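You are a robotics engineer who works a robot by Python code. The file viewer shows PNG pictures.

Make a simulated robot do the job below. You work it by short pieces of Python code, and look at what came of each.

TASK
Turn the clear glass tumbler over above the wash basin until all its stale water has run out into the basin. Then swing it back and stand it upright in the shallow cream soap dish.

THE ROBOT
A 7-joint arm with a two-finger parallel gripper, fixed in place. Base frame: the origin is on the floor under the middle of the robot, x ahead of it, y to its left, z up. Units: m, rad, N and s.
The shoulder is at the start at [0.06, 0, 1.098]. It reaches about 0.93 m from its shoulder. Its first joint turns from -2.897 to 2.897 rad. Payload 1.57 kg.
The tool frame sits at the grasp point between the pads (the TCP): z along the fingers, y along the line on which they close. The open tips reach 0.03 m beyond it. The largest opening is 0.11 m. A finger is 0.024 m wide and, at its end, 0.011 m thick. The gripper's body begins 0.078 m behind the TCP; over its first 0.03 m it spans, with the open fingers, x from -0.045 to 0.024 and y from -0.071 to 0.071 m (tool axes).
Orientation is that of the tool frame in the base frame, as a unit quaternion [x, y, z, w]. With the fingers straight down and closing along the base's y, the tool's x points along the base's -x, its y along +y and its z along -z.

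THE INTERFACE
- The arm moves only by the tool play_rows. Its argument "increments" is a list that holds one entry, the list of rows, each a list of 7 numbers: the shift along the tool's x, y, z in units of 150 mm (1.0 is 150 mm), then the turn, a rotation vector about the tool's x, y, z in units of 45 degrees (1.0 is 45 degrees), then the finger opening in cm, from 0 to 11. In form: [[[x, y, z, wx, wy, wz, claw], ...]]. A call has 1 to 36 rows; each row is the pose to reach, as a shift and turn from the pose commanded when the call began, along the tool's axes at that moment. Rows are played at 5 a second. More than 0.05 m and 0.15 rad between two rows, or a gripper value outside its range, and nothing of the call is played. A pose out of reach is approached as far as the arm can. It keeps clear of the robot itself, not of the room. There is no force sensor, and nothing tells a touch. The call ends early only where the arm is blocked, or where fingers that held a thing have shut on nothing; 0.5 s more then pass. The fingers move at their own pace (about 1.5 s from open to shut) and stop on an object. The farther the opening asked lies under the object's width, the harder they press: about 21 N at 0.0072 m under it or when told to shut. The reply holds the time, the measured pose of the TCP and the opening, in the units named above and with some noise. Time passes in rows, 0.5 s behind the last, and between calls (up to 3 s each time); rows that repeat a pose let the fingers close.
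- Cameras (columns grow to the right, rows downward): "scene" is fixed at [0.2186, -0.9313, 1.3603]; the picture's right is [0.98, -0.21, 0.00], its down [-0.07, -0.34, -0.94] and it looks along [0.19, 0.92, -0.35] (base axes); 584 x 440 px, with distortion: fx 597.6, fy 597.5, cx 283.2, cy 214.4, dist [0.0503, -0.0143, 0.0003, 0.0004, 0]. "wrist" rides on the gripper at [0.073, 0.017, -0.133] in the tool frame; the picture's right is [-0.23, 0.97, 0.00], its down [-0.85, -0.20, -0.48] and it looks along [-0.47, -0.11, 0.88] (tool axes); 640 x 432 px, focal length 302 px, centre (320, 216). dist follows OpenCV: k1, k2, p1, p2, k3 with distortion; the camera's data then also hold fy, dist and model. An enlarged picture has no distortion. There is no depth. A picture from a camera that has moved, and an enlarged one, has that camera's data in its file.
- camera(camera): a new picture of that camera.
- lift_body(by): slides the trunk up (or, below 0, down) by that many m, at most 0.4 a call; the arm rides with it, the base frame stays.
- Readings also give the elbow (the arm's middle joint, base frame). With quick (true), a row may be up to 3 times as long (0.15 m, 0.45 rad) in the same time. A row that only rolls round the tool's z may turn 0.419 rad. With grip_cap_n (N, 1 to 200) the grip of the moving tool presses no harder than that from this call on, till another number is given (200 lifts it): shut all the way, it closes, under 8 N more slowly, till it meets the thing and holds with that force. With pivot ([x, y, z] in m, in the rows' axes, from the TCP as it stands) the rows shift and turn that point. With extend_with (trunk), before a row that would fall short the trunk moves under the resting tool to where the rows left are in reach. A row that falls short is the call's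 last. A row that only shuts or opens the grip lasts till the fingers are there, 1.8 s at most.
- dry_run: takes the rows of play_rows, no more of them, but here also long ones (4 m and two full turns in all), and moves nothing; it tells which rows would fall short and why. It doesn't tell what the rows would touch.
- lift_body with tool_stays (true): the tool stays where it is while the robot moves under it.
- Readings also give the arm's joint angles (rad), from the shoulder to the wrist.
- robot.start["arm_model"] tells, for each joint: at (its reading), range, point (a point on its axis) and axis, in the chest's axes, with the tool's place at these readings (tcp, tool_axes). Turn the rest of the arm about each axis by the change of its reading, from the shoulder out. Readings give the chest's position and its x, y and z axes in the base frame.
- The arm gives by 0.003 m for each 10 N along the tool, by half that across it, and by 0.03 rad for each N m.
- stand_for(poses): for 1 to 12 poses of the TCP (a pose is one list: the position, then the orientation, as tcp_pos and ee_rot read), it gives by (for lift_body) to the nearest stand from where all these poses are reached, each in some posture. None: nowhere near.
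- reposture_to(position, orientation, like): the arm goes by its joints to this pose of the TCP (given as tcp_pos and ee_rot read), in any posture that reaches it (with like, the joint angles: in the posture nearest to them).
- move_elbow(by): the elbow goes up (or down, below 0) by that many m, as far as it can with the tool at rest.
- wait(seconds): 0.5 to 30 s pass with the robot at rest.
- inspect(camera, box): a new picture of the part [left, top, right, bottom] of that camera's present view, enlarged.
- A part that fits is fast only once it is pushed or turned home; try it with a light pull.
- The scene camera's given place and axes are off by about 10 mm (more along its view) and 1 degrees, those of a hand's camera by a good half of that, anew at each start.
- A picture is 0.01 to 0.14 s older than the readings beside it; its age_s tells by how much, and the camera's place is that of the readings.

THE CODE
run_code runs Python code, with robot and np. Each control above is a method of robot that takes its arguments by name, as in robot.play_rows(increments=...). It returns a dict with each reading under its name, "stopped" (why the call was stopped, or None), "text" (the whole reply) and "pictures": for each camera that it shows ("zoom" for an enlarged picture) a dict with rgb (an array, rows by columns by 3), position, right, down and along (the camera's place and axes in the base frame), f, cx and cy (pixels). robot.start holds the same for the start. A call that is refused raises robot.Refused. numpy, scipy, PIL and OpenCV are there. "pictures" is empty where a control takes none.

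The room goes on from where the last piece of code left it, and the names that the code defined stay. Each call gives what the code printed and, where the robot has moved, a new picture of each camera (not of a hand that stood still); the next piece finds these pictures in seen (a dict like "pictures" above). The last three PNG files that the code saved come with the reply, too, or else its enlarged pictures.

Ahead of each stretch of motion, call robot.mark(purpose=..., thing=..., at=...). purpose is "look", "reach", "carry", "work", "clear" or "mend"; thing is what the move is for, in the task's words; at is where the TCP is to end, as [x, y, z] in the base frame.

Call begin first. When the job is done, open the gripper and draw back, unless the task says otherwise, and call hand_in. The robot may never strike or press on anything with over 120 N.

Request:
begin()

```text
The code runs in /workdir/runs/start0.
clock: 0.0
tcp_pos: [0.4689, 0.114, 1.0904]
ee_rot: [-0.001, 1.0, 0.001, 0.0]
grip_width: 0.1097
joint angles: [-0.272, -0.169, 0.476, 1.52, 0.0, 1.314, 0.272]
elbow: [0.1147, 0.0141, 1.3912]
trunk travel left (down, up): [-0.505, 0.085]
chest position: [-0.0006, 0.0001, 1.0978]
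chest axes: [[1.0, -0.0004, 0.0], [0.0004, 1.0, -0.0001], [0.0, 0.0001, 1.0]]
at 0 s; pictures: scene, wrist
```

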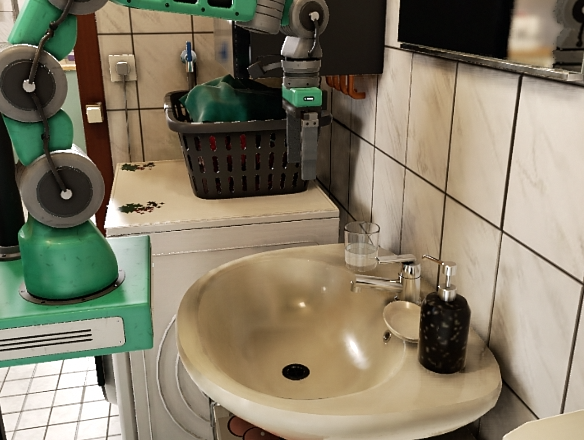

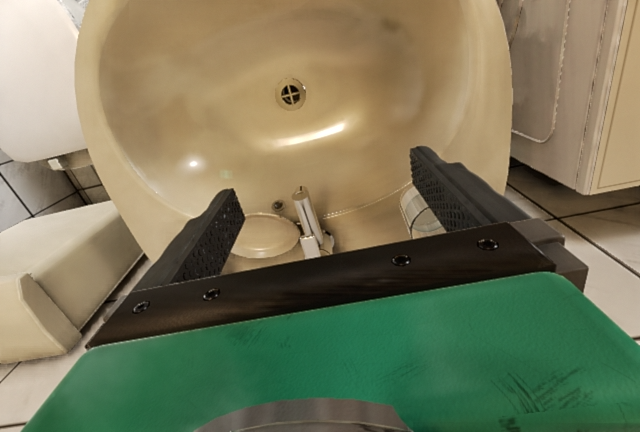

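```python
print(robot.start.keys())
print(robot.start['arm_model'])
for k,p in robot.start['pictures'].items():
    print(k,{a:b for a,b in p.items() if a!='rgb'})
z1=robot.inspect(camera='scene',box=[320,200,480,380])['pictures']['zoom']
print({a:b for a,b in z1.items() if a!='rgb'}, z1['rgb'].shape)
z2=robot.inspect(camera='wrist',box=[200,140,480,300])['pictures']['zoom']
print({a:b for a,b in z2.items() if a!='rgb'}, z2['rgb'].shape)
```

```text
dict_keys(['stopped', 'text', 'clock', 'tcp_pos', 'ee_rot', 'grip_width', 'joint angles', 'elbow', 'trunk travel left (down, up)', 'chest position', 'chest axes', 'pictures', 'arm_model'])
{'at': [-0.27157, -0.1693, 0.477, 1.52018, 0.00052, 1.31371, 0.2714], 'range': [[-2.86234, 2.86234], [-1.46608, 2.05949], [-0.45379, 1.65806], [0.03491, 2.56563], [-1.46608, 1.46608], [-2.00713, 2.00713], [-3.00197, 3.00197]], 'point': [[0.06, -0.0001, -0.164], [0.06, -0.0001, 0.0001], [0.0346, -0.0072, 0.1542], [0.1143, 0.015, 0.2921], [0.3963, 0.0935, 0.2535], [0.4683, 0.1136, 0.2339], [0.4683, 0.1136, 0.1639]], 'axis': [[0.0, 0.0001, -1.0], [-0.2682, 0.9633, 0.0001], [-0.2682, 0.9633, 0.0001], [-0.2682, 0.9633, 0.0001], [-0.2448, -0.0681, -0.9672], [-0.2678, 0.9635, 0.0], [0.0001, 0.0, -1.0]], 'slides': [False, False, False, False, False, False, False], 'tcp': [0.4683, 0.1136, -0.0091], 'tool_axes': [[-1.0, 0.0003, -0.0001], [0.0003, 1.0, 0.0], [0.0001, 0.0, -1.0]]}
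scene {'position': array([ 0.2186, -0.9313,  1.3603]), 'right': array([ 0.9785, -0.2063,  0.    ]), 'down': array([-0.0714, -0.3387, -0.9382]), 'along': array([ 0.1936,  0.918 , -0.3461]), 'f': 597.6, 'cx': 283.2, 'cy': 214.4, 'fy': 597.5, 'dist': array([ 0.0503, -0.0143,  0.0003,  0.0004,  0.    ]), 'model': 'radial', 'age_s': 0.034}
wrist {'position': array([0.3945, 0.1307, 1.2226]), 'right': array([ 2.295e-01,  9.733e-01, -9.000e-04]), 'down': array([ 0.8543, -0.2009,  0.4793]), 'along': array([ 0.4663, -0.1107, -0.8777]), 'f': 302.4, 'cx': 320.0, 'cy': 216.0, 'age_s': 0.017}
{'position': array([ 0.2186, -0.9313,  1.3603]), 'right': array([ 0.9785, -0.2063,  0.    ]), 'down': array([-0.0714, -0.3387, -0.9382]), 'along': array([ 0.1936,  0.918 , -0.3461]), 'f': 1475.6, 'cx': 5.0, 'cy': 35.5, 'age_s': 0.034} (443, 584, 3)
{'position': array([0.3945, 0.1307, 1.2226]), 'right': array([ 2.295e-01,  9.733e-01, -9.000e-04]), 'down': array([ 0.8543, -0.2009,  0.4793]), 'along': array([ 0.4663, -0.1107, -0.8777]), 'f': 691.3, 'cx': 274.3, 'cy': 206.9, 'age_s': 0.017} (432, 640, 3)
at 0 s; pictures: 002_zoom.png, 003_zoom.png
```

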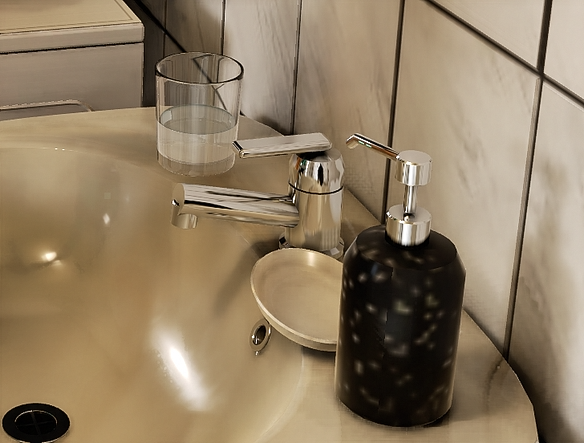

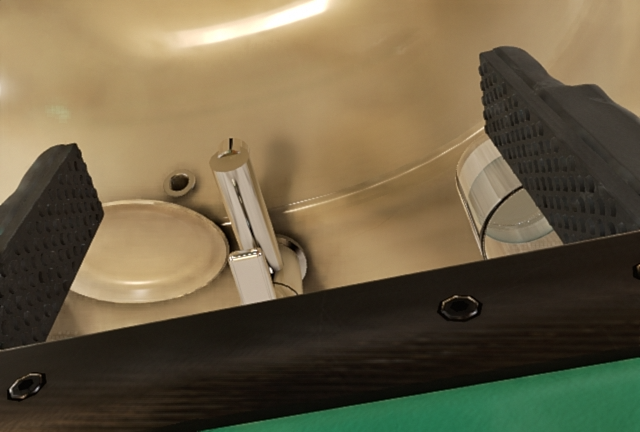

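```python
import cv2
from PIL import Image
from scipy.spatial.transform import Rotation as R
def ray(p,u,v):
    if 'dist' in p and p.get('dist') is not None:
        K=np.array([[p['f'],0,p['cx']],[0,p.get('fy',p['f']),p['cy']],[0,0,1]])
        x,y=cv2.undistortPoints(np.array([[[u,v]]],float),K,np.array(p['dist'])).ravel()
    else:
        x=(u-p['cx'])/p['f']; y=(v-p['cy'])/p['f']
    d=x*np.array(p['right'])+y*np.array(p['down'])+np.array(p['along'])
    return np.array(p['position']),d/np.linalg.norm(d)
def tri(*rs):
    A=np.zeros((3,3));b=np.zeros(3)
    for o,d in rs:
        M=np.eye(3)-np.outer(d,d);A+=M;b+=M@o
    X=np.linalg.solve(A,b)
    return X,[float(np.linalg.norm(np.cross(X-o,d))) for o,d in rs]
def atz(p,u,v,z):
    o,d=ray(p,u,v);return o+d*(z-o[2])/d[2]
def proj(p,X):
    X=np.atleast_2d(X)-np.array(p['position'])
    c=np.stack([X@np.array(p['right']),X@np.array(p['down']),X@np.array(p['along'])],1)
    x=c[:,0]/c[:,2];y=c[:,1]/c[:,2]
    if p.get('dist') is not None:
        k1,k2,p1,p2,k3=p['dist'];r2=x*x+y*y;s=1+k1*r2+k2*r2*r2
        x,y=x*s+2*p1*x*y+p2*(r2+2*x*x),y*s+p1*(r2+2*y*y)+2*p2*x*y
    return np.stack([p['f']*x+p['cx'],p['f']*y+p['cy']],1)
np.set_printoptions(precision=4,suppress=True)
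S0=robot.start['pictures']['scene'];W0=robot.start['pictures']['wrist']
print('drain',tri(ray(S0,295,371),ray(W0,291,94)))
print('overflow',tri(ray(z1,260,334),ray(z2,180,183)))
print('lever tip',tri(ray(z1,237,147),ray(z2,244,255)))
print('spout tip',tri(ray(z1,178,192),ray(z2,230,158)))
zg=robot.inspect(camera='scene',box=[325,212,405,280])['pictures']['zoom']
zd=robot.inspect(camera='scene',box=[360,280,450,355])['pictures']['zoom']
zdw=robot.inspect(camera='wrist',box=[215,180,345,275])['pictures']['zoom']
```

```text
drain (array([0.4504, 0.0643, 0.6474]), [0.002374789001817191, 0.0023747890018172547])
overflow (array([0.6154, 0.0033, 0.7437]), [0.003370703608237576, 0.003370703608237618])
lever tip (array([0.6101, 0.0615, 0.877 ]), [0.003863851443459592, 0.003863851443459748])
spout tip (array([0.5629, 0.0635, 0.8419]), [0.004685638550869422, 0.004685638550869368])
at 0 s; pictures: 004_zoom.png, 005_zoom.png, 006_zoom.png
```

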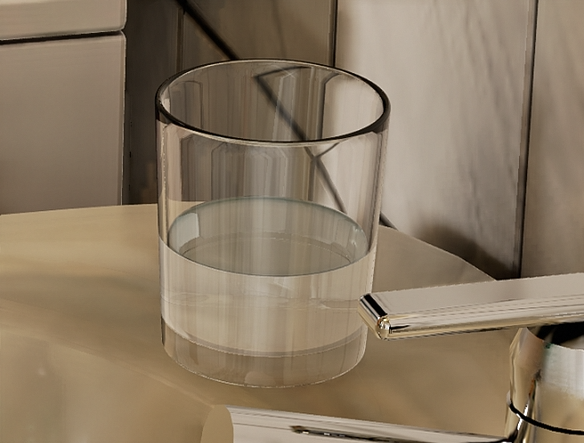

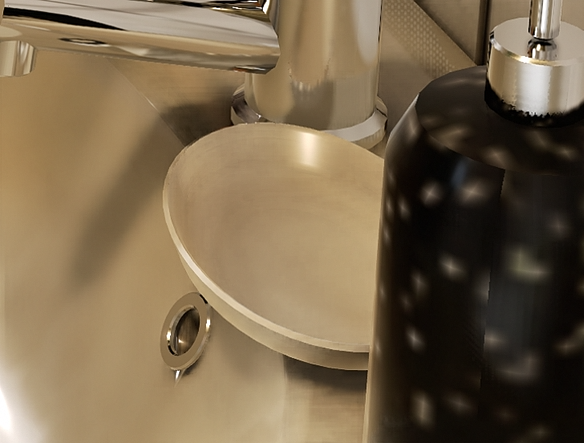

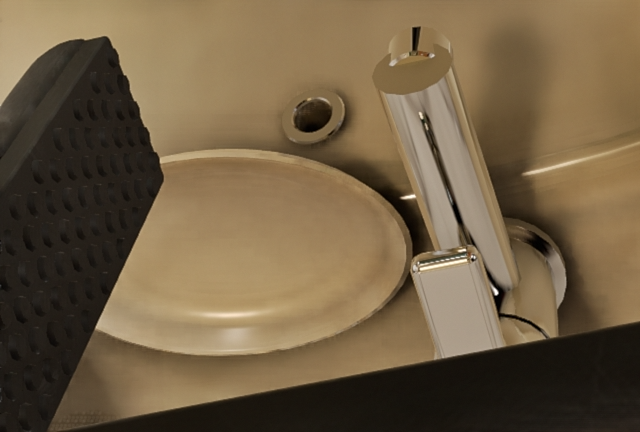

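```python
zgw=robot.inspect(camera='wrist',box=[375,170,480,245])['pictures']['zoom']
zh=robot.inspect(camera='scene',box=[200,0,420,200])['pictures']['zoom']
zb=robot.inspect(camera='scene',box=[380,240,520,385])['pictures']['zoom']
```

```text
at 0 s; pictures: 007_zoom.png, 008_zoom.png, 009_zoom.png
```

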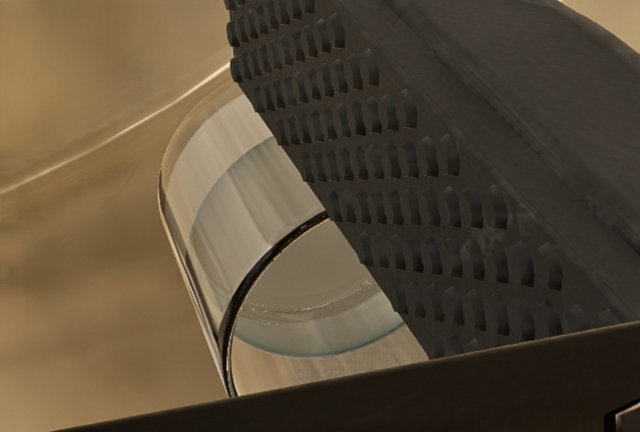

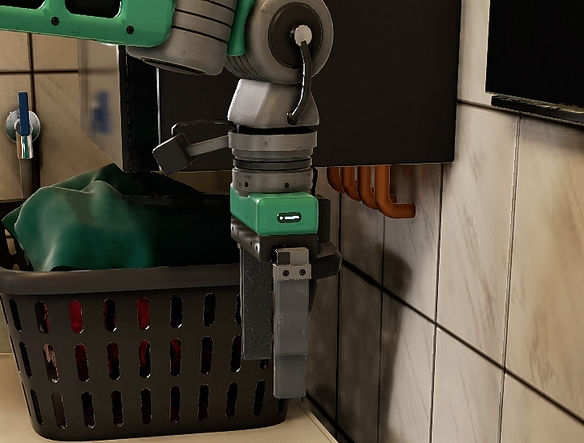

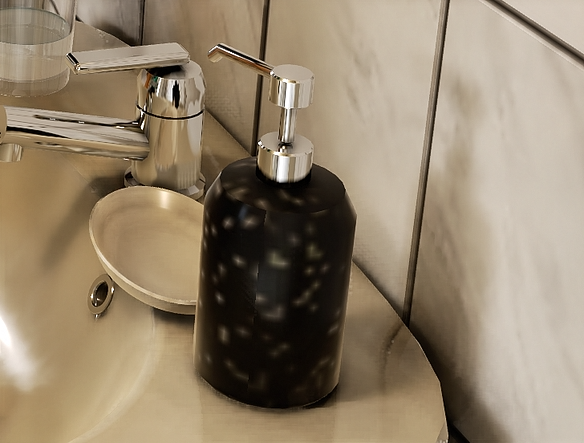

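```python
from scipy.optimize import least_squares
tcp=np.array(robot.start['tcp_pos']);Rt=R.from_quat(robot.start['ee_rot']).as_matrix()
pts=[tcp+Rt@np.array([x,y,0.03]) for y in(-0.066,-0.055,0.055,0.066) for x in(0.012,-0.012)]
print(proj(zh,pts)); print(proj(z2,pts))
def circ_res(p,px,c,r,z):
    out=[]
    for u,v in px:
        X=atz(p,u,v,z); 
        th=np.linspace(0,2*np.pi,1440)
        P=proj(p,np.stack([c[0]+r*np.cos(th),c[1]+r*np.sin(th),z+0*th],1))
        d=np.linalg.norm(P-[u,v],axis=1).min()
        s=np.sign(np.linalg.norm(X[:2]-c)-r)
        out.append(s*d/p['f']*np.linalg.norm(X-p['position'])*1000)
    return out
rim_s=[(155,100),(390,105),(272,59),(275,144),(200,133),(340,139),(200,66),(340,68)]
bot_s=[(163,347),(366,348),(265,388),(200,377),(330,379)]
rim_w=[(328,210),(280,240),(243,283),(222,328),(219,360),(228,396)]
bot_w=[(159,190),(166,152),(190,112),(228,79)]
def res(x):
    c=x[:2]
    return circ_res(zg,rim_s,c,x[2],x[3])+circ_res(zg,bot_s,c,x[4],x[5])+circ_res(zgw,rim_w,c,x[2],x[3])+circ_res(zgw,bot_w,c,x[4],x[5])
s=least_squares(res,[0.63,0.22,0.037,0.89,0.034,0.8],diff_step=1e-3);print(s.x,np.round(s.fun,1))
```

```text
[[272.2673 389.3055]
 [301.7373 387.5004]
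 [269.0111 385.4124]
 [298.216  383.6416]
 [239.5634 350.2052]
 [266.3578 348.7295]
 [236.8979 347.0183]
 [263.4729 345.568 ]]
[[ 22.0837 177.1603]
 [ 56.7822 252.6905]
 [ 61.5351 168.413 ]
 [ 94.1468 244.9502]
 [488.4476  73.7569]
 [496.5515 161.5893]
 [534.6711  63.5081]
 [539.911  152.6071]]
[0.6413 0.2392 0.0414 0.8744 0.0369 0.7852] [-3.6  0.3 -0.1 -1.2 -1.3 -0.9 -1.2  0.8 -3.2  1.5  0.7  0.2  0.8  3.3
  3.   2.   0.9 -0.5 -2.9 -2.3 -0.6  0.9  2.4]
at 0 s; pictures: none, as the robot has not moved
```

```python
dish_s=[(163,195),(170,168),(195,142),(230,126),(270,122),(320,130),(360,146),(382,158),(168,228),(190,268),(230,305),(280,334),(330,348),(368,352)]
dish_w=[(162,156),(200,150),(250,150),(300,157),(350,175),(390,203),(411,245),(400,285),(365,317),(310,342),(250,354),(200,355),(150,349),(98,331)]
def ell(c,a,b,phi,z,n=1440):
    th=np.linspace(0,2*np.pi,n);x=a*np.cos(th);y=b*np.sin(th)
    return np.stack([c[0]+x*np.cos(phi)-y*np.sin(phi),c[1]+x*np.sin(phi)+y*np.cos(phi),z+0*th],1)
def ell_res(p,px,c,a,b,phi,z):
    E=ell(c,a,b,phi,z,361);P=proj(p,E);out=[]
    D=np.linalg.norm(E.mean(0)-p['position'])
    A=P[:-1];B=P[1:];AB=B-A;L=(AB**2).sum(1)
    for q in np.array(px,float):
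        t=np.clip(((q-A)*AB).sum(1)/L,0,1);d=np.linalg.norm(A+t[:,None]*AB-q,axis=1);i=d.argmin()
        sg=np.sign(AB[i,0]*(q-A[i])[1]-AB[i,1]*(q-A[i])[0])
        out.append(sg*d[i]/p['f']*D*1000)
    return out
s=least_squares(lambda x:ell_res(zd,dish_s,x[:2],*x[2:])+ell_res(zdw,dish_w,x[:2],*x[2:]),[0.63,-0.03,0.045,0.06,0,0.81]);print(s.x,np.round(s.fun,1))
for z in (0.785,0.795):
    s=least_squares(lambda x:ell_res(zb,[(194,372),(215,395),(265,408),(310,402),(338,382)],x[:2],x[2],x[2],0,z),[0.63,-0.16,0.035]);print('disp',s.x)
    o,d=ray(zb,293,72);t=(s.x[1]-o[1])/d[1];print('pump top',o+t*d)
    print('nozzle',atz(zb,215,52,(o+t*d)[2]-0.005))
    print('basin outline scene',[atz(S0,u,v,z)[:2] for u,v in[(178,325),(200,280),(260,252),(340,243),(500,375),(440,408),(350,415),(250,400),(195,365)]])
    print('basin outline wrist',[atz(W0,u,v,z)[:2] for u,v in[(75,70),(90,155),(150,258),(512,100),(505,190),(497,5),(83,5)]])
print('tap top',tri(ray(z1,325,140),ray(z2,262,330)))
print('tap base',atz(zd,310,112,0.79),atz(zdw,505,278,0.79))
Image.fromarray(S0['rgb']).resize((1168,880),Image.LANCZOS).save('s.png')
```

```text
[ 0.6378 -0.0296  0.043   0.0678 -0.1426  0.7975] [-4.5 -3.7 -2.   0.3  1.8  3.2  3.8  4.3 -4.3 -3.2 -2.4 -0.9  0.1  1.6
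  4.   4.1  3.6  3.3  2.4  1.3 -0.6 -2.  -2.5 -2.  -1.3 -0.9 -0.1  0.4]
disp [ 0.6518 -0.1453  0.04  ]
pump top [ 0.6521 -0.1453  0.9613]
nozzle [ 0.6284 -0.1035  0.9563]
basin outline scene [array([0.2282, 0.0568]), array([0.2823, 0.2343]), array([0.4332, 0.3534]), array([0.6352, 0.3668]), array([ 0.7266, -0.2034]), array([ 0.5964, -0.26  ]), array([ 0.4616, -0.2486]), array([ 0.3248, -0.1854]), array([ 0.2501, -0.0773])]
basin outline wrist [array([ 0.3423, -0.186 ]), array([ 0.4482, -0.2335]), array([ 0.6406, -0.2395]), array([0.5116, 0.3714]), array([0.6483, 0.3696]), array([0.3961, 0.3469]), array([ 0.2826, -0.1342])]
disp [ 0.6443 -0.159   0.0394]
pump top [ 0.6445 -0.159   0.9682]
nozzle [ 0.6214 -0.1177  0.9632]
basin outline scene [array([0.2281, 0.0396]), array([0.2812, 0.214 ]), array([0.4295, 0.3311]), array([0.628 , 0.3443]), array([ 0.7177, -0.216 ]), array([ 0.5898, -0.2716]), array([ 0.4574, -0.2605]), array([ 0.3229, -0.1983]), array([ 0.2495, -0.0921])]
basin outline wrist [array([ 0.3435, -0.1788]), array([ 0.4469, -0.2252]), array([ 0.635, -0.231]), array([0.509 , 0.3659]), array([0.6425, 0.3642]), array([0.3961, 0.342 ]), array([ 0.2852, -0.1281])]
tap top (array([0.6768, 0.0568, 0.8745]), [0.00986186149390568, 0.009861861493905905])
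tap base [0.68   0.0551 0.79  ] [0.6722 0.0661 0.79  ]
at 0 s; pictures: s.png
```

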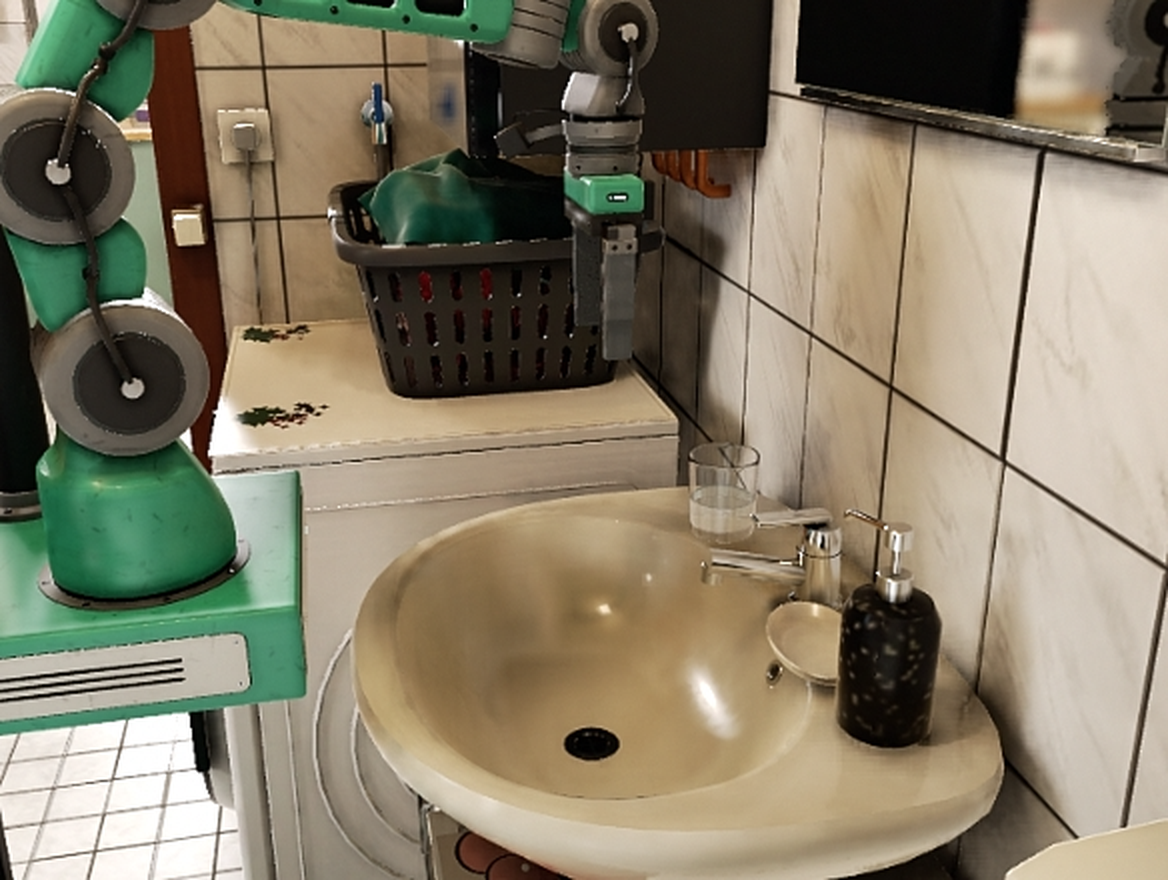

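```python
AM=robot.start['arm_model'];q0=np.array(AM['at']);lim=np.array(AM['range'])
chest=np.array(robot.start['chest position'])
def fk(q,full=False):
    Rm=np.eye(3);t=np.zeros(3);P=[]
    for i in range(7):
        a=np.array(AM['axis'][i]);a=a/np.linalg.norm(a);p=np.array(AM['point'][i])
        P.append(Rm@p+t+chest)
        Ri=R.from_rotvec(a*(q[i]-q0[i])).as_matrix()
        t=t+Rm@(p-Ri@p);Rm=Rm@Ri
    out=(Rm@np.array(AM['tcp'])+t+chest,R.from_matrix(Rm@np.array(AM['tool_axes']).T))
    return out+(P,) if full else out
def ik(p,r,qs):
    def f(q):
        a,b=fk(q);return np.r_[(a-p)*10,(b*r.inv()).as_rotvec()*2,0.02*(q-qs)]
    s=least_squares(f,np.clip(qs,lim[:,0]+1e-3,lim[:,1]-1e-3),bounds=(lim[:,0],lim[:,1]));return s.x,np.abs(s.fun[:6]).max()
def ori(yaw,pitch,roll=0): return R.from_euler('ZYZ',[yaw,90+pitch,roll],degrees=True)
qg,e=ik(np.array([0.64,0.24,0.84]),ori(20,30),q0);print(qg,e)
qd,e=ik(np.array([0.637,-0.03,0.845]),ori(12,30),qg);print(qd,e)
for dirn in (10,-10,-30,-50,-70,40,60):
    q=qg.copy();L=np.zeros(7);em=0
    ax=np.array([-np.sin(np.radians(dirn)),np.cos(np.radians(dirn)),0])
    for t in np.linspace(0,130,14):
        r=R.from_rotvec(ax*np.radians(t))*ori(15,30)
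        s=min(1,t/50);p=np.array([0.5,0.13,0.88])*(1-s)+s*np.array([0.42,0.10,0.86])
        qn,e=ik(p,r,q);L+=abs(qn-q);q=qn;em=max(em,e)
    print(dirn,q,'len',L.sum().round(2),'err',round(em,3),'toolz',r.as_matrix()[:,2],'wrist',fk(q,True)[2][5])
```

```text
[-0.4278  0.2437  1.0216  1.3432  0.0782 -0.511   0.0776] 0.0005748995769523842
[ 0.2903  0.1097  1.1263  1.4242 -0.4806 -0.4581 -0.4932] 0.0004326713767879857
10 [-0.2468  1.3161 -0.2342  1.2645  0.3276  2.0071 -0.3135] len 14.2 err 0.12 toolz [-0.9364 -0.0885 -0.3395] wrist [0.6417 0.1211 0.9483]
-10 [ 0.2156  1.2052 -0.2328  1.6135 -1.4661  1.1621  1.3243] len 10.85 err 0.482 toolz [-0.8105  0.5146 -0.2799] wrist [ 0.551  -0.029   0.9753]
-30 [ 0.4536  1.2428 -0.2327  1.8271 -1.4661  0.7868  1.1208] len 10.85 err 0.249 toolz [-0.3664  0.9187 -0.1477] wrist [ 0.4759 -0.1175  0.9241]
-50 [ 0.6619  1.3216 -0.2311  2.1384 -1.4661  0.4213  0.6798] len 10.67 err 0.196 toolz [0.2038 0.9781 0.041 ] wrist [ 0.3576 -0.1349  0.8729]
-70 [ 0.9518  1.5054 -0.2327  2.4716 -1.4661  0.2201  0.0417] len 11.95 err 0.37 toolz [0.6631 0.7006 0.2636] wrist [ 0.2244 -0.0991  0.8497]
40 [-0.7501  1.2045 -0.2329  1.6102  1.4661  1.1724 -1.3197] len 10.53 err 0.45 toolz [-0.4446 -0.8509 -0.2799] wrist [0.4684 0.2761 0.9762]
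60 [-0.989   1.2412 -0.2327  1.822   1.4661  0.7959 -1.1221] len 10.5 err 0.291 toolz [ 0.142  -0.9788 -0.1477] wrist [0.3586 0.315  0.9253]
at 0 s; pictures: none, as the robot has not moved
```

```python
from scipy.spatial.transform import Slerp
cmd=[np.array(robot.start['tcp_pos']),R.from_quat(robot.start['ee_rot'])]
def rows_for(poses,base=None):
    p0,r0=base or cmd
    return [list(map(float,np.r_[r0.inv().apply(p-p0)/0.15,(r0.inv()*r).as_rotvec()/(np.pi/4),g])) for p,r,g in poses]
def play(poses,**k):
    global last
    last=robot.play_rows(increments=[rows_for(poses)],**k)
    cmd[0],cmd[1]=np.array(poses[-1][0]),poses[-1][1]
    print(last['text'])
    print('err',np.array(last['tcp_pos'])-cmd[0],np.degrees((R.from_quat(last['ee_rot'])*cmd[1].inv()).as_rotvec()))
    return last
A=np.array
route=[(A([0.545,0.202,0.871]),ori(22,22),11),(A([0.64,0.24,0.83]),ori(22,22),11),(A([0.63,0.236,0.865]),ori(22,22),11),(A([0.5,0.16,0.86]),ori(20,20),11),(A([0.5,0.16,0.86]),ori(20,20,80),11),(A([0.5,0.16,0.86]),ori(20,16,160),11),(A([0.5,0.16,0.86]),ori(20,20,80),11),(A([0.5,0.14,0.92]),ori(18,22),11),(A([0.56,-0.04,0.92]),ori(12,22),11),(A([0.637,-0.03,0.835]),ori(12,22),11)]
q=q0
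for p,r,g in route:
    q,e=ik(p,r,q);print(q,round(e,3),fk(q,True)[2][5])
print(robot.dry_run(increments=[rows_for(route)])['text'])
```

```text
[-0.4109 -0.1721  1.2576  1.6761  0.0362 -0.8059  0.0361] 0.001 [0.3361 0.1176 0.9622]
[-0.4     0.2755  1.148   1.2498  0.0198 -0.7183  0.0189] 0.0 [0.4311 0.1556 0.9211]
[-0.4006  0.1359  1.1401  1.364   0.0199 -0.6851  0.0187] 0.0 [0.4211 0.1516 0.956 ]
[-0.3451 -0.1795  1.2306  1.8787 -0.0068 -1.0098 -0.0073] 0.0 [0.2854 0.0819 0.9431]
[-0.3391 -0.1621  1.2111  1.8882 -0.02   -1.0171  1.3755] 0.002 [0.2856 0.0815 0.9431]
[-0.1631  0.2563  0.8613  2.0311 -0.5864 -1.2423  2.1792] 0.002 [0.2805 0.0798 0.9268]
[-0.3445  0.1665  0.8061  2.0952 -0.0097 -1.1479  1.3858] 0.001 [0.2854 0.082  0.9431]
[-0.2914 -0.076   0.6909  2.2745 -0.0338 -0.9342 -0.0358] 0.002 [0.2856 0.0707 1.011 ]
[ 0.4898 -0.0107  0.8747  1.9502 -0.7964 -0.5841 -0.8187] 0.001 [ 0.3397 -0.0867  1.0111]
[ 0.3478  0.4118  0.8597  1.5719 -0.6938 -0.6972 -0.72  ] 0.0 [ 0.4166 -0.0769  0.9261]
every row is in reach
at 0 s; pictures: scene, wrist
```

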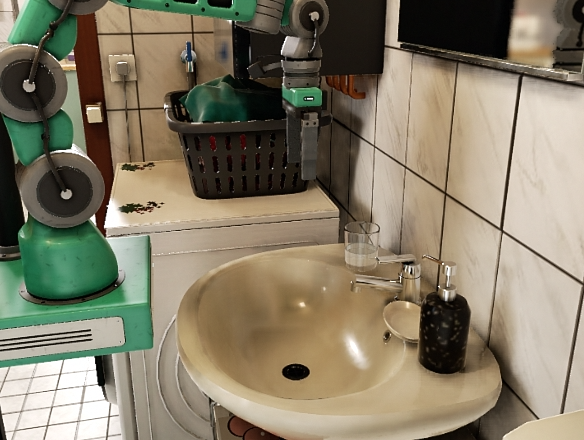

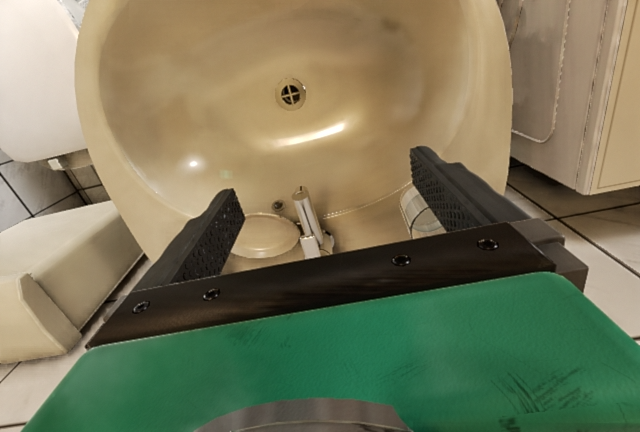

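```python
def ease(n,a=0.3):
    t=np.linspace(0,1,2001);v=np.minimum(1,np.minimum(t,1-t)/a);s=np.cumsum(v);s=(s-s[0])/(s[-1]-s[0])
    return np.interp(np.arange(1,n+1)/n,t,s)
def line(p,r,g,n):
    sl=Slerp([0,1],R.concatenate([cmd[1],r]))
    return [(cmd[0]+(A(p)-cmd[0])*s,sl(s),g) for s in ease(n)]
robot.mark(purpose='reach',thing='clear glass tumbler',at=[0.64,0.24,0.83])
play(line([0.507,0.158,0.975],ori(11,56),11,8))
RD1=last
W1=robot.camera(camera='wrist')['pictures']['wrist']
```

```text
clock: 2.1
tcp_pos: [0.5075, 0.1559, 0.974]
ee_rot: [-0.092, 0.952, 0.025, 0.29]
grip_width: 0.1097
joint angles: [-0.429, -0.394, 0.75, 1.89, 0.143, 0.318, 0.152]
elbow: [0.0867, 0.0137, 1.3781]
joints allow a turn about the tool's z of: [2.793, -3.142]
trunk travel left (down, up): [-0.505, 0.085]
chest position: [-0.0005, 0.0001, 1.0978]
chest axes: [[1.0, 0.0, -0.0001], [0.0, 1.0, -0.0001], [0.0001, 0.0001, 1.0]]
err [ 0.0005 -0.0021 -0.001 ] [-0.3523  0.0823 -0.0612]
at 2 s; pictures: scene, wrist
```

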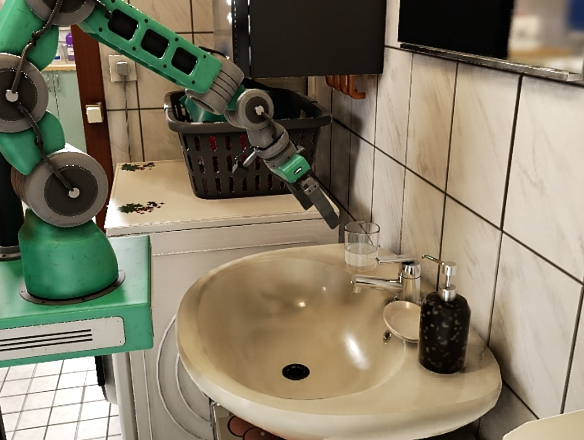

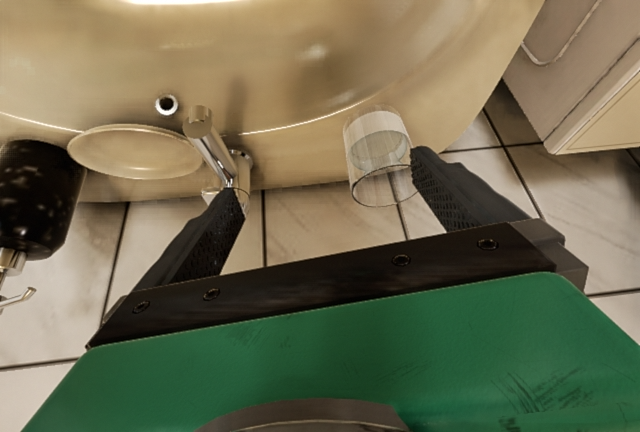

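```python
g1=robot.inspect(camera='wrist',box=[300,95,470,215])['pictures']['zoom']
d1=robot.inspect(camera='wrist',box=[55,80,235,200])['pictures']['zoom']
h1=robot.inspect(camera='scene',box=[225,110,385,240])['pictures']['zoom']
```

```text
at 2 s; pictures: 015_zoom.png, 016_zoom.png, 017_zoom.png
```

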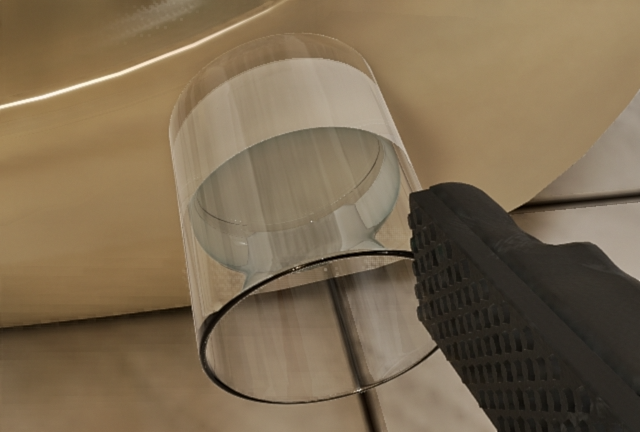

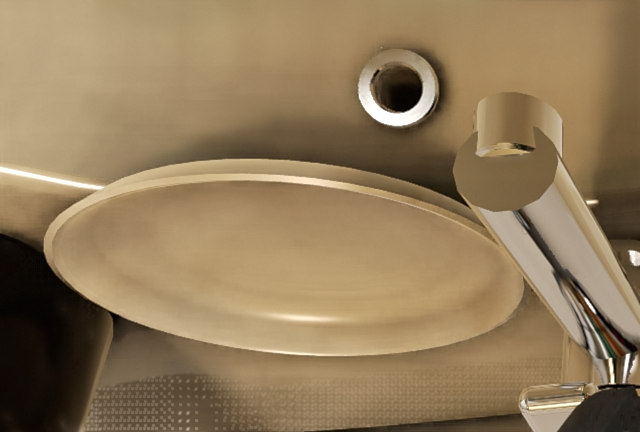

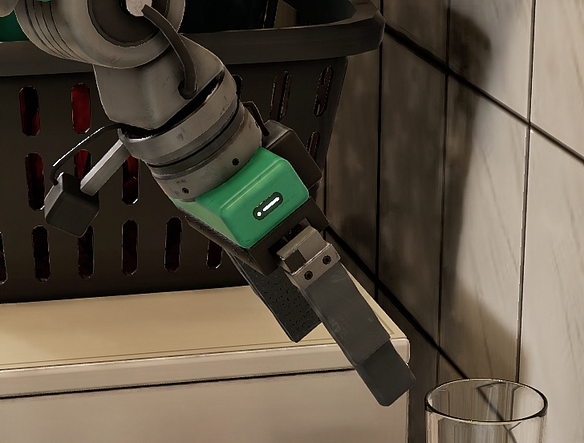

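```python
def corr(p,e):
    M=np.stack([p['right'],p['down'],p['along']],1);M2=M@R.from_rotvec(e[3:]).as_matrix()
    q=dict(p);q['position']=A(p['position'])+M@e[:3];q['right'],q['down'],q['along']=M2.T;return q
def is_s(p): return abs(p['position'][1]+0.9313)<1e-3
RD0=robot.start
points={'drain':([0.45,0.064,0.647],[(S0,295,371.5),(W0,290.5,94)]),
 'over':([0.615,0.003,0.744],[(zd,186,331),(zdw,313,115),(d1,399,88)]),
 'spout':([0.563,0.0635,0.842],[(zdw,414,70),(d1,505,166)]),
 'lever':([0.61,0.0615,0.877],[(zg,369,315),(zdw,445,259),(d1,556,399)]),
 'nozzle':([0.62,-0.11,0.95],[(zb,213,56),(W1,31,289)])}
curves={'rim':[(zg,rim_s),(zgw,rim_w),(g1,[(199,345),(206,317),(240,292),(290,268),(340,254),(390,249),(205,372),(235,395),(285,404),(340,398),(390,380),(435,351)])],
 'bot':[(zg,bot_s),(zgw,bot_w),(g1,[(169,128),(182,92),(210,63),(250,41),(295,33),(335,39),(362,56)])],
 'dish':[(zd,dish_s),(zdw,dish_w),(d1,[(43,247),(55,219),(100,190),(160,177),(230,173),(300,176),(380,190),(450,213),(60,280),(110,313),(180,337),(260,352),(340,355),(420,350),(480,335),(515,310),(524,283)])]}
# finger tip corners: (reading,pic,(x,y) in tool,u,v)
fing=[(RD0,zh,(0.012,-0.066),275,398),(RD0,zh,(-0.012,-0.066),304,397),(RD0,zh,(0.012,0.055),243,360),(RD0,zh,(-0.012,0.055),270,358.5),
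      (RD1,h1,(0.012,-0.066),385,407),(RD1,h1,(-0.012,-0.066),417,381),(RD1,h1,(0.012,0.055),295,343),
      (RD0,z2,(0.012,-0.055),77,143),(RD0,z2,(-0.012,-0.055),104,212),(RD0,z2,(0.012,0.055),480,53),(RD0,z2,(-0.012,0.055),486,130)]
def unpack(x):
    return dict(es=x[:6],ew=x[6:12],L=x[12],g=x[13:19],d=x[19:25],pts={k:x[25+3*i:28+3*i] for i,k in enumerate(points)})
def C(p,U): return corr(p,U['es'] if is_s(p) else U['ew'])
def pres(p,X,u,v): return list((proj(p,X)[0]-[u,v])/p['f']*np.linalg.norm(X-p['position'])*1000)
def bres(x,wf=0.7):
    U=unpack(x);r=[]
    r+=list(U['es'][:3]/0.01)+list(U['es'][3:]/0.015)+list(U['ew'][:3]/0.005)+list(U['ew'][3:]/0.01)+[(U['L']-0.03)/0.003]
    for k,(x0,ob) in points.items():
        for p,u,v in ob: r+=pres(C(p,U),U['pts'][k],u,v)
    g=U['g'];d=U['d']
    for p,px in curves['rim']: r+=ell_res(C(p,U),px,g[:2],g[2],g[2],0,g[3])
    for p,px in curves['bot']: r+=ell_res(C(p,U),px,g[:2],g[4],g[4],0,g[5])
    for p,px in curves['dish']: r+=ell_res(C(p,U),px,d[:2],*d[2:])
    for rd,p,xy,u,v in fing:
        X=A(rd['tcp_pos'])+R.from_quat(rd['ee_rot']).apply([*xy,U['L']]);r+=[wf*a for a in pres(C(p,U),X,u,v)]
    return A(r)
def solve(wf=0.7):
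    x0=np.r_[np.zeros(12),0.03,[0.64,0.24,0.04,0.875,0.036,0.785],[0.638,-0.03,0.043,0.067,-0.1,0.8],np.concatenate([v[0] for v in points.values()])]
    s=least_squares(bres,x0,args=(wf,),x_scale=0.01,loss='soft_l1');U=unpack(s.x)
    for k,v in U.items():print(k,v)
    sd=np.sqrt(np.diag(np.linalg.inv(s.jac.T@s.jac)));print('sd g',sd[13:19],'sd d',sd[19:25]);print(np.round(s.fun,1))
    return U
U=solve();U2=solve(0.0)
```

```text
es [ 0.006  -0.0052 -0.0009  0.0012 -0.008   0.0042]
ew [-0.0011  0.0085 -0.0116  0.004   0.002  -0.0065]
L 0.030906385293904184
g [0.6394 0.2423 0.0406 0.8801 0.0352 0.7894]
d [ 0.6384 -0.0332  0.0447  0.0697 -0.1249  0.8061]
pts {'drain': array([0.4476, 0.0619, 0.6564]), 'over': array([0.6135, 0.0025, 0.7522]), 'spout': array([0.5648, 0.0611, 0.8428]), 'lever': array([0.6092, 0.0621, 0.8842]), 'nozzle': array([ 0.6284, -0.0952,  0.9563])}
sd g [0.002  0.0016 0.0006 0.0013 0.0006 0.0018] sd d [0.0019 0.0017 0.0005 0.0006 0.0129 0.0017]
[ 0.6 -0.5 -0.1  0.1 -0.5  0.3 -0.2  1.7 -2.3  0.4  0.2 -0.6  0.3  0.4
 -0.  -0.  -0.4  0.2 -0.   0.4 -0.2 -0.3  0.1 -0.2 -0.   0.2  0.   0.7
 -0.4  0.2 -0.7 -0.2 -0.1  0.  -0.  -0.  -0.  -0.8 -1.1 -0.1 -0.6 -0.3
 -0.6 -0.4  0.2 -0.5  0.2  0.5  1.2  1.2  0.6 -0.7  1.4  0.1 -0.3 -0.1
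  0.5 -1.3 -0.6  0.1  0.5  0.3  0.  -0.3  0.5  0.2  0.5 -0.2  0.2 -0.2
 -0.5 -0.3 -0.2 -0.3 -0.2  0.2  0.1  0.2  0.5 -0.4 -0.3 -0.5  0.1  0.4
  0.3 -0.1 -0.3 -0.2  0.1  0.   0.3 -0.1 -0.1  0.1  0.3  0.1  0.2  0.1
  0.2  0.4  0.2 -0.3 -0.3 -0.2 -0.2  0.1 -0.1 -0.1 -0.5  0.4  0.1 -0.1
  0.1  0.  -0.   0.2  0.4  0.2  0.3 -0.4  0.2  0.7  0.  -0.7 -0.1  0.3
  0.2 -0.2 -0.2 -0.7 -0.3 -0.7  0.1  0.7  0.2  0.2  0.3  0.   0.3 -0.5
  0.7  0.4 -0.5 -0.  -0.2  1.3]
es [ 0.0007 -0.0018 -0.0006  0.0004 -0.0075  0.0079]
ew [ 0.0013  0.0009 -0.0131  0.0037 -0.0016 -0.0061]
L 0.03
g [0.6354 0.2448 0.0405 0.874  0.0351 0.7829]
d [ 0.6338 -0.032   0.045   0.0699 -0.1208  0.8   ]
pts {'drain': array([0.4413, 0.0636, 0.6508]), 'over': array([0.6085, 0.0039, 0.7461]), 'spout': array([0.5593, 0.0633, 0.8376]), 'lever': array([0.6047, 0.0639, 0.8783]), 'nozzle': array([ 0.6238, -0.0941,  0.9507])}
sd g [0.0028 0.0051 0.0006 0.0029 0.0006 0.0034] sd d [0.0029 0.0049 0.0005 0.0007 0.0133 0.0034]
[ 0.1 -0.2 -0.1  0.  -0.5  0.5  0.3  0.2 -2.6  0.4 -0.2 -0.6  0.  -0.1
  0.   0.   0.1  0.2 -0.1  0.8 -0.2 -0.6 -0.  -0.1 -0.   0.1  0.   0.6
 -0.4  0.2 -0.7 -0.2 -0.1 -0.   0.   0.   0.  -0.6 -0.8 -0.1 -0.5 -0.3
 -0.4 -0.3  0.2 -0.3  0.1  0.1  0.6  0.5 -0.  -0.2  1.8  0.3 -0.1  0.
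  0.6 -0.8 -0.3  0.3  0.6  0.3  0.   0.   0.4  0.2  0.5 -0.2 -0.2 -0.4
 -0.4  0.1  0.3 -0.1 -0.1  0.1 -0.1 -0.1  0.2 -0.3 -0.3 -0.4  0.2  0.4
  0.2 -0.3 -0.5 -0.2  0.1  0.   0.3 -0.2 -0.3  0.3  0.4  0.1  0.2 -0.
  0.1  0.4  0.3 -0.3 -0.3 -0.1 -0.1  0.3  0.3 -0.1 -0.4  0.5  0.1 -0.2
  0.  -0.1 -0.1  0.1  0.2  0.   0.  -0.5  0.1  0.7  0.1 -0.5  0.  -0.
  0.  -0.   0.  -0.   0.  -0.   0.  -0.   0.  -0.   0.  -0.  -0.   0.
 -0.   0.  -0.   0.  -0.   0. ]
at 2 s; pictures: none, as the robot has not moved
```

```python
Rg=ori(22,22);G=A([0.639,0.243,0.835]);zt=Rg.apply([0,0,1])
robot.mark(purpose='reach',thing='clear glass tumbler',at=G.tolist())
play(line(G-0.105*zt,Rg,11,8))
RD2=last
W2=robot.camera(camera='wrist')['pictures']['wrist']
g2=robot.inspect(camera='wrist',box=[200,100,450,300])['pictures']['zoom']
h2=robot.inspect(camera='scene',box=[220,170,390,300])['pictures']['zoom']
```

```text
clock: 4.1
tcp_pos: [0.5485, 0.2041, 0.8736]
ee_rot: [-0.16, 0.813, 0.105, 0.549]
grip_width: 0.1097
joint angles: [-0.422, -0.103, 1.168, 1.716, 0.056, -0.826, 0.052]
elbow: [0.1857, 0.0575, 1.2944]
joints allow a turn about the tool's z of: [2.967, -2.967]
trunk travel left (down, up): [-0.505, 0.085]
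chest position: [-0.0005, 0.0001, 1.0978]
chest axes: [[1.0, 0.0, -0.0001], [0.0, 1.0, -0.0001], [0.0001, 0.0001, 1.0]]
err [-0.0002 -0.0024 -0.0007] [-0.2612 -0.1113  0.0758]
at 4 s; pictures: scene, wrist, 020_zoom.png, 021_zoom.png
```

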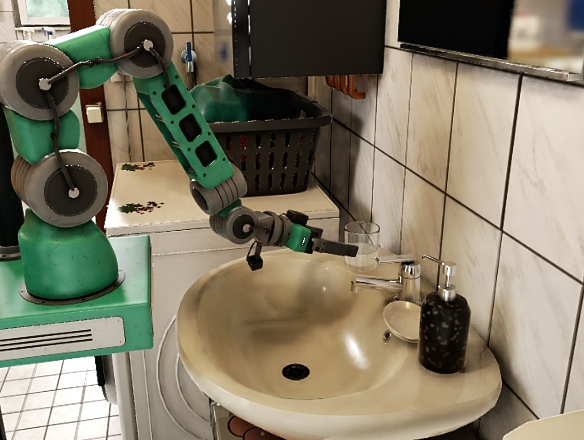

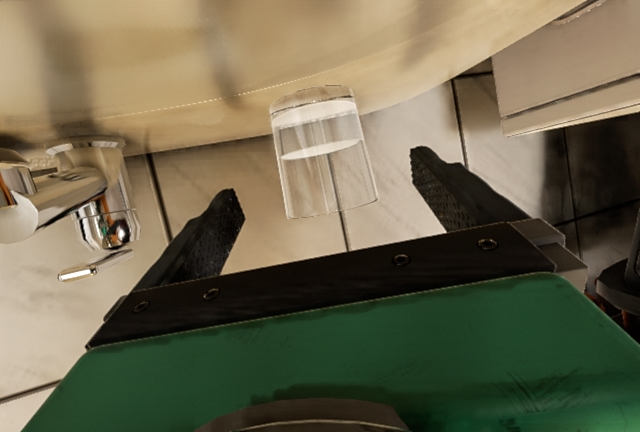

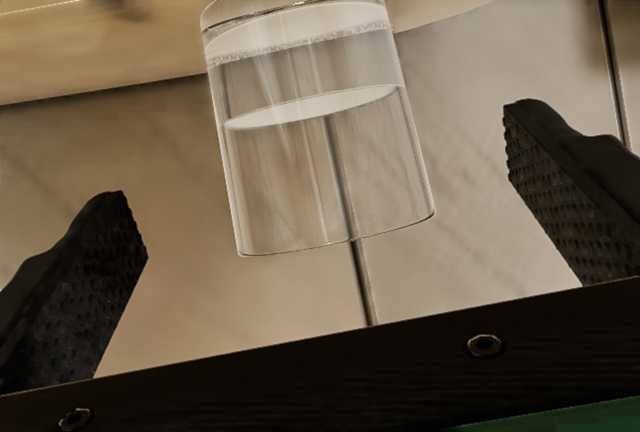

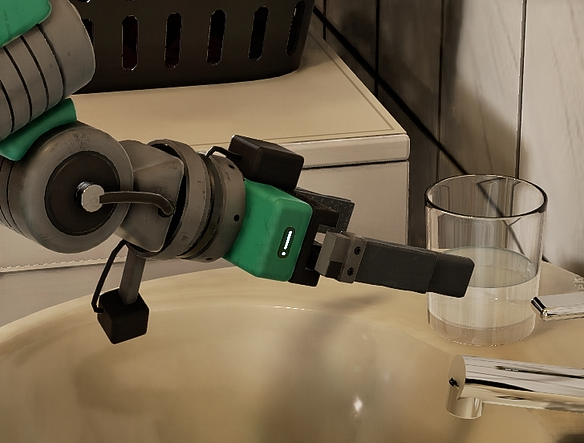

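```python
g2b=robot.inspect(camera='wrist',box=[215,75,435,225])['pictures']['zoom']
def overlay(p,curves3,name,U_=None):
    q=C(p,U_ or U);im=cv2.resize(np.ascontiguousarray(p['rgb']),None,fx=2,fy=2,interpolation=cv2.INTER_CUBIC)
    for c in curves3:
        for u,v in proj(q,c): cv2.circle(im,(int(round(2*u)),int(round(2*v))),2,(255,0,0),-1)
    Image.fromarray(im).save(name)
g=U['g']
gc=[ell(g[:2],g[2],g[2],0,g[3],40),ell(g[:2],g[4],g[4],0,g[5],40)]
def tips(rd,w=0.055): return A([A(rd['tcp_pos'])+R.from_quat(rd['ee_rot']).apply([x,y,0.031]) for x in(-.012,.012) for y in(-w-.011,-w,w,w+.011)])
overlay(g2b,gc,'a.png');overlay(h2,gc+[tips(RD2)],'b.png')
```

```text
at 4 s; pictures: a.png, b.png
```

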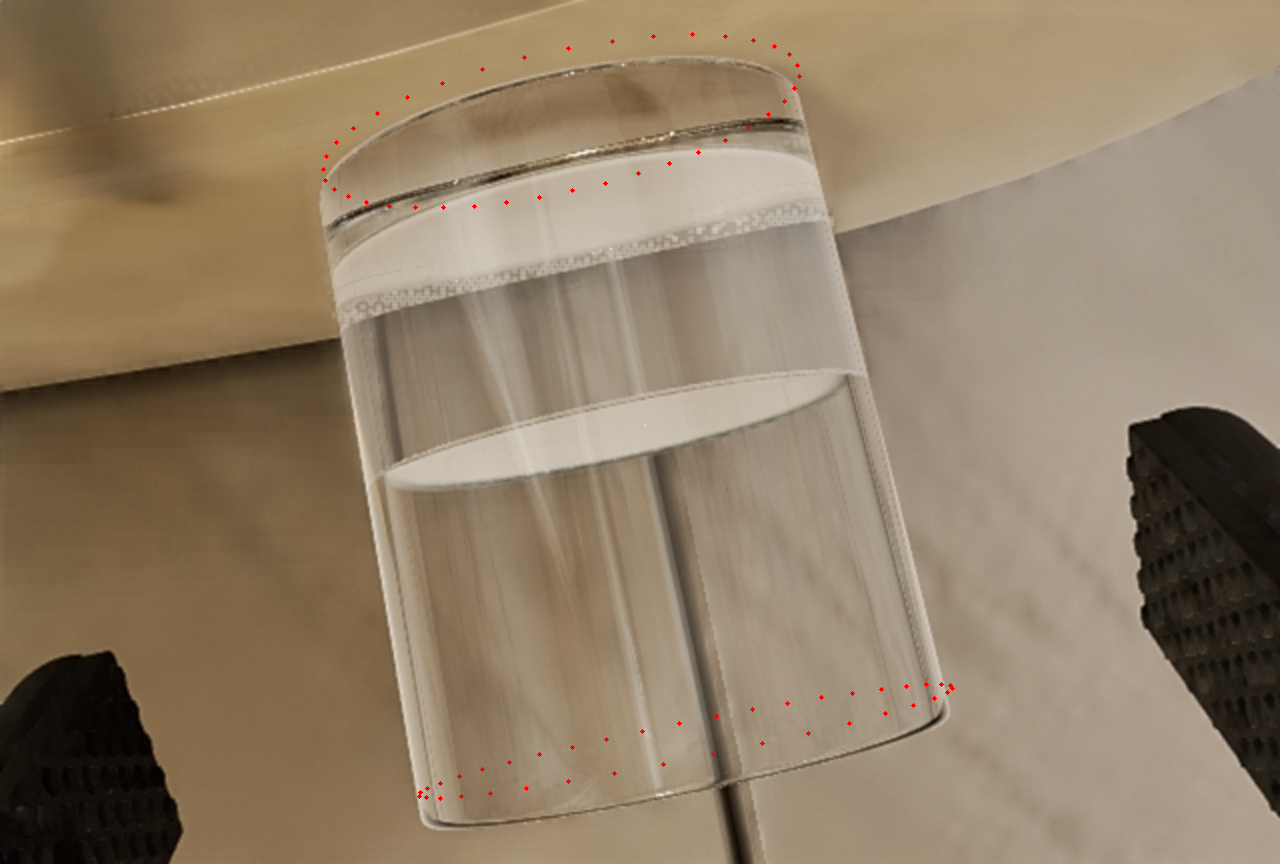

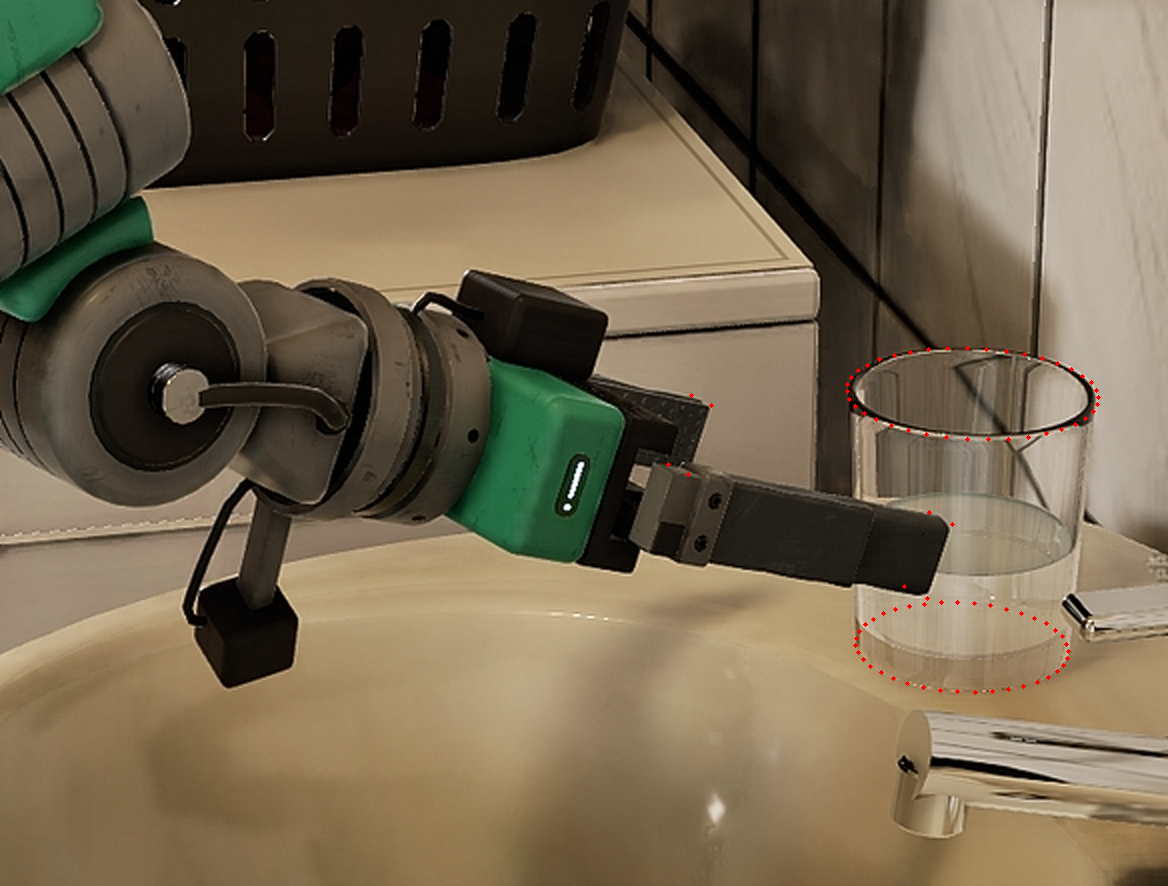

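```python
H=lambda L:[(u/2,v/2) for u,v in L]
curves['bot'].append((g2b,H([(325,180),(370,140),(450,102),(550,72),(660,57),(740,60),(788,78)])))
curves['rim'].append((g2b,H([(423,822),(500,826),(600,809),(720,784),(850,753),(946,716)])))
points['lever'][1].append((W2,76,273))
points['spout'][1].append((W2,9,217))
fing+= [(RD2,h2,(0.012,-0.066),926/2,597/2),(RD2,h2,(-0.012,-0.066),951/2,522/2),(RD2,h2,(-0.012,0.055),710/2,405/2)]
U2=solve(0.0);U=solve()
```

```text
es [ 0.0119 -0.004   0.0016  0.0014 -0.0148  0.0052]
ew [-0.0028  0.0083 -0.0126  0.0083 -0.0045 -0.0117]
L 0.03
g [0.6334 0.2367 0.0395 0.8816 0.0347 0.7918]
d [ 0.6342 -0.0367  0.0443  0.0695 -0.1138  0.8079]
pts {'drain': array([0.4432, 0.0566, 0.6602]), 'over': array([ 0.609 , -0.0013,  0.7545]), 'spout': array([0.5598, 0.0594, 0.8474]), 'lever': array([0.6058, 0.0587, 0.8845]), 'nozzle': array([ 0.6255, -0.0978,  0.9572])}
sd g [0.0019 0.0043 0.0004 0.0025 0.0006 0.0027] sd d [0.0026 0.0047 0.0005 0.0007 0.0126 0.0031]
[ 1.2 -0.4  0.2  0.1 -1.   0.3 -0.6  1.7 -2.5  0.8 -0.5 -1.2  0.  -0.
  0.   0.   0.   0.1  0.   0.7 -0.2 -0.5  0.1  1.3 -0.3  1.1  1.3 -2.1
 -0.   1.3  0.2  0.3 -0.9 -0.5 -0.4  0.4  0.6  0.2 -0.5 -0.1 -0.4 -0.2
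 -0.1  0.2 -0.3 -0.1 -0.2 -0.   0.5 -0.9 -0.4 -0.2  0.6  0.7  0.4 -0.5
  1.6  0.4  0.1  0.5  1.3 -1.2 -0.8 -0.2  0.  -0.1 -0.2  0.  -0.8 -0.4
 -0.   0.1  0.4  0.1  0.6  0.5  0.8  0.1 -0.1 -0.5 -0.7 -0.4  0.1 -0.1
 -0.1  0.3  0.2  0.3  0.4  0.1 -0.3 -0.1  0.2  0.  -0.3 -0.9 -0.3 -0.3
 -0.5  0.1  0.4  0.3 -0.2 -0.4 -0.1  0.2  0.   0.2 -0.3 -0.4  0.1  0.2
  0.   0.1 -0.1  0.1  0.3  0.3 -0.2 -0.2 -0.1 -0.1  0.2  0.1 -0.  -0.4
  0.4  0.1 -0.1  0.2  0.1  0.1  0.3  0.3  0.1  0.1 -0.6 -0.   0.6  0.
 -0.5  0.  -0.   0.  -0.   0.  -0.   0.  -0.   0.  -0.   0.  -0.   0.
 -0.   0.   0.   0.   0.   0.   0.   0.   0.   0.  -0.   0.  -0.   0.
 -0. ]
es [ 0.0142 -0.0053  0.0011  0.0022 -0.0155  0.0064]
ew [-0.0006  0.0093 -0.0114  0.0066 -0.0036 -0.0111]
L 0.029336173682979718
g [0.6351 0.2388 0.0398 0.8832 0.0347 0.7934]
d [ 0.6364 -0.0344  0.0443  0.0695 -0.116   0.8086]
pts {'drain': array([0.4456, 0.059 , 0.6609]), 'over': array([0.6113, 0.0011, 0.7552]), 'spout': array([0.5614, 0.0616, 0.8491]), 'lever': array([0.6073, 0.0607, 0.886 ]), 'nozzle': array([ 0.6279, -0.0959,  0.9579])}
sd g [0.0011 0.0011 0.0005 0.0008 0.0005 0.0009] sd d [0.0017 0.0017 0.0004 0.0006 0.0124 0.0013]
[ 1.4 -0.5  0.1  0.1 -1.   0.4 -0.1  1.9 -2.3  0.7 -0.4 -1.1 -0.2  0.7
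 -0.1 -0.  -0.6  0.2 -0.   0.7 -0.4 -0.5  0.2  1.  -0.4  0.6  1.8 -1.2
 -0.1  0.6 -0.1 -0.  -0.9 -1.  -0.   0.6  0.   0.1 -0.2 -0.  -0.2 -0.9
  0.2  0.1 -0.3 -0.3 -0.  -0.2  0.5 -1.  -0.4 -0.   0.8  0.9  0.6 -0.8
  1.5  0.4  0.2  0.6  1.4 -1.8 -1.2 -0.6 -0.2 -0.4 -0.4 -0.2 -1.3 -1.
 -0.7 -0.5  0.2 -0.2  1.   0.8  0.9  0.5  0.2 -0.3 -0.7 -0.6 -0.2 -0.3
 -0.1  0.3  0.3  0.4  0.6 -0.4 -0.6 -0.3  0.1  0.  -0.2 -0.5 -0.3 -0.3
 -0.4  0.2  0.4  0.3 -0.1 -0.3 -0.2  0.1 -0.   0.2 -0.2 -0.2 -0.   0.2
  0.   0.1 -0.1  0.   0.2  0.2 -0.3 -0.3 -0.1 -0.1  0.1 -0.1 -0.1 -0.4
  0.5  0.2 -0.   0.3  0.2  0.2  0.2  0.3  0.2  0.2 -0.5  0.1  0.7  0.1
 -0.5 -0.3 -0.  -0.  -0.6  0.1 -0.9 -0.  -1.1  0.1  0.8  0.1  0.2  0.6
  0.1  0.5 -0.5  1.   0.6  0.4  0.2  0.7  1.6  0.6  0.9  0.6  1.1  0.8
  0.8]
at 4 s; pictures: none, as the robot has not moved
```

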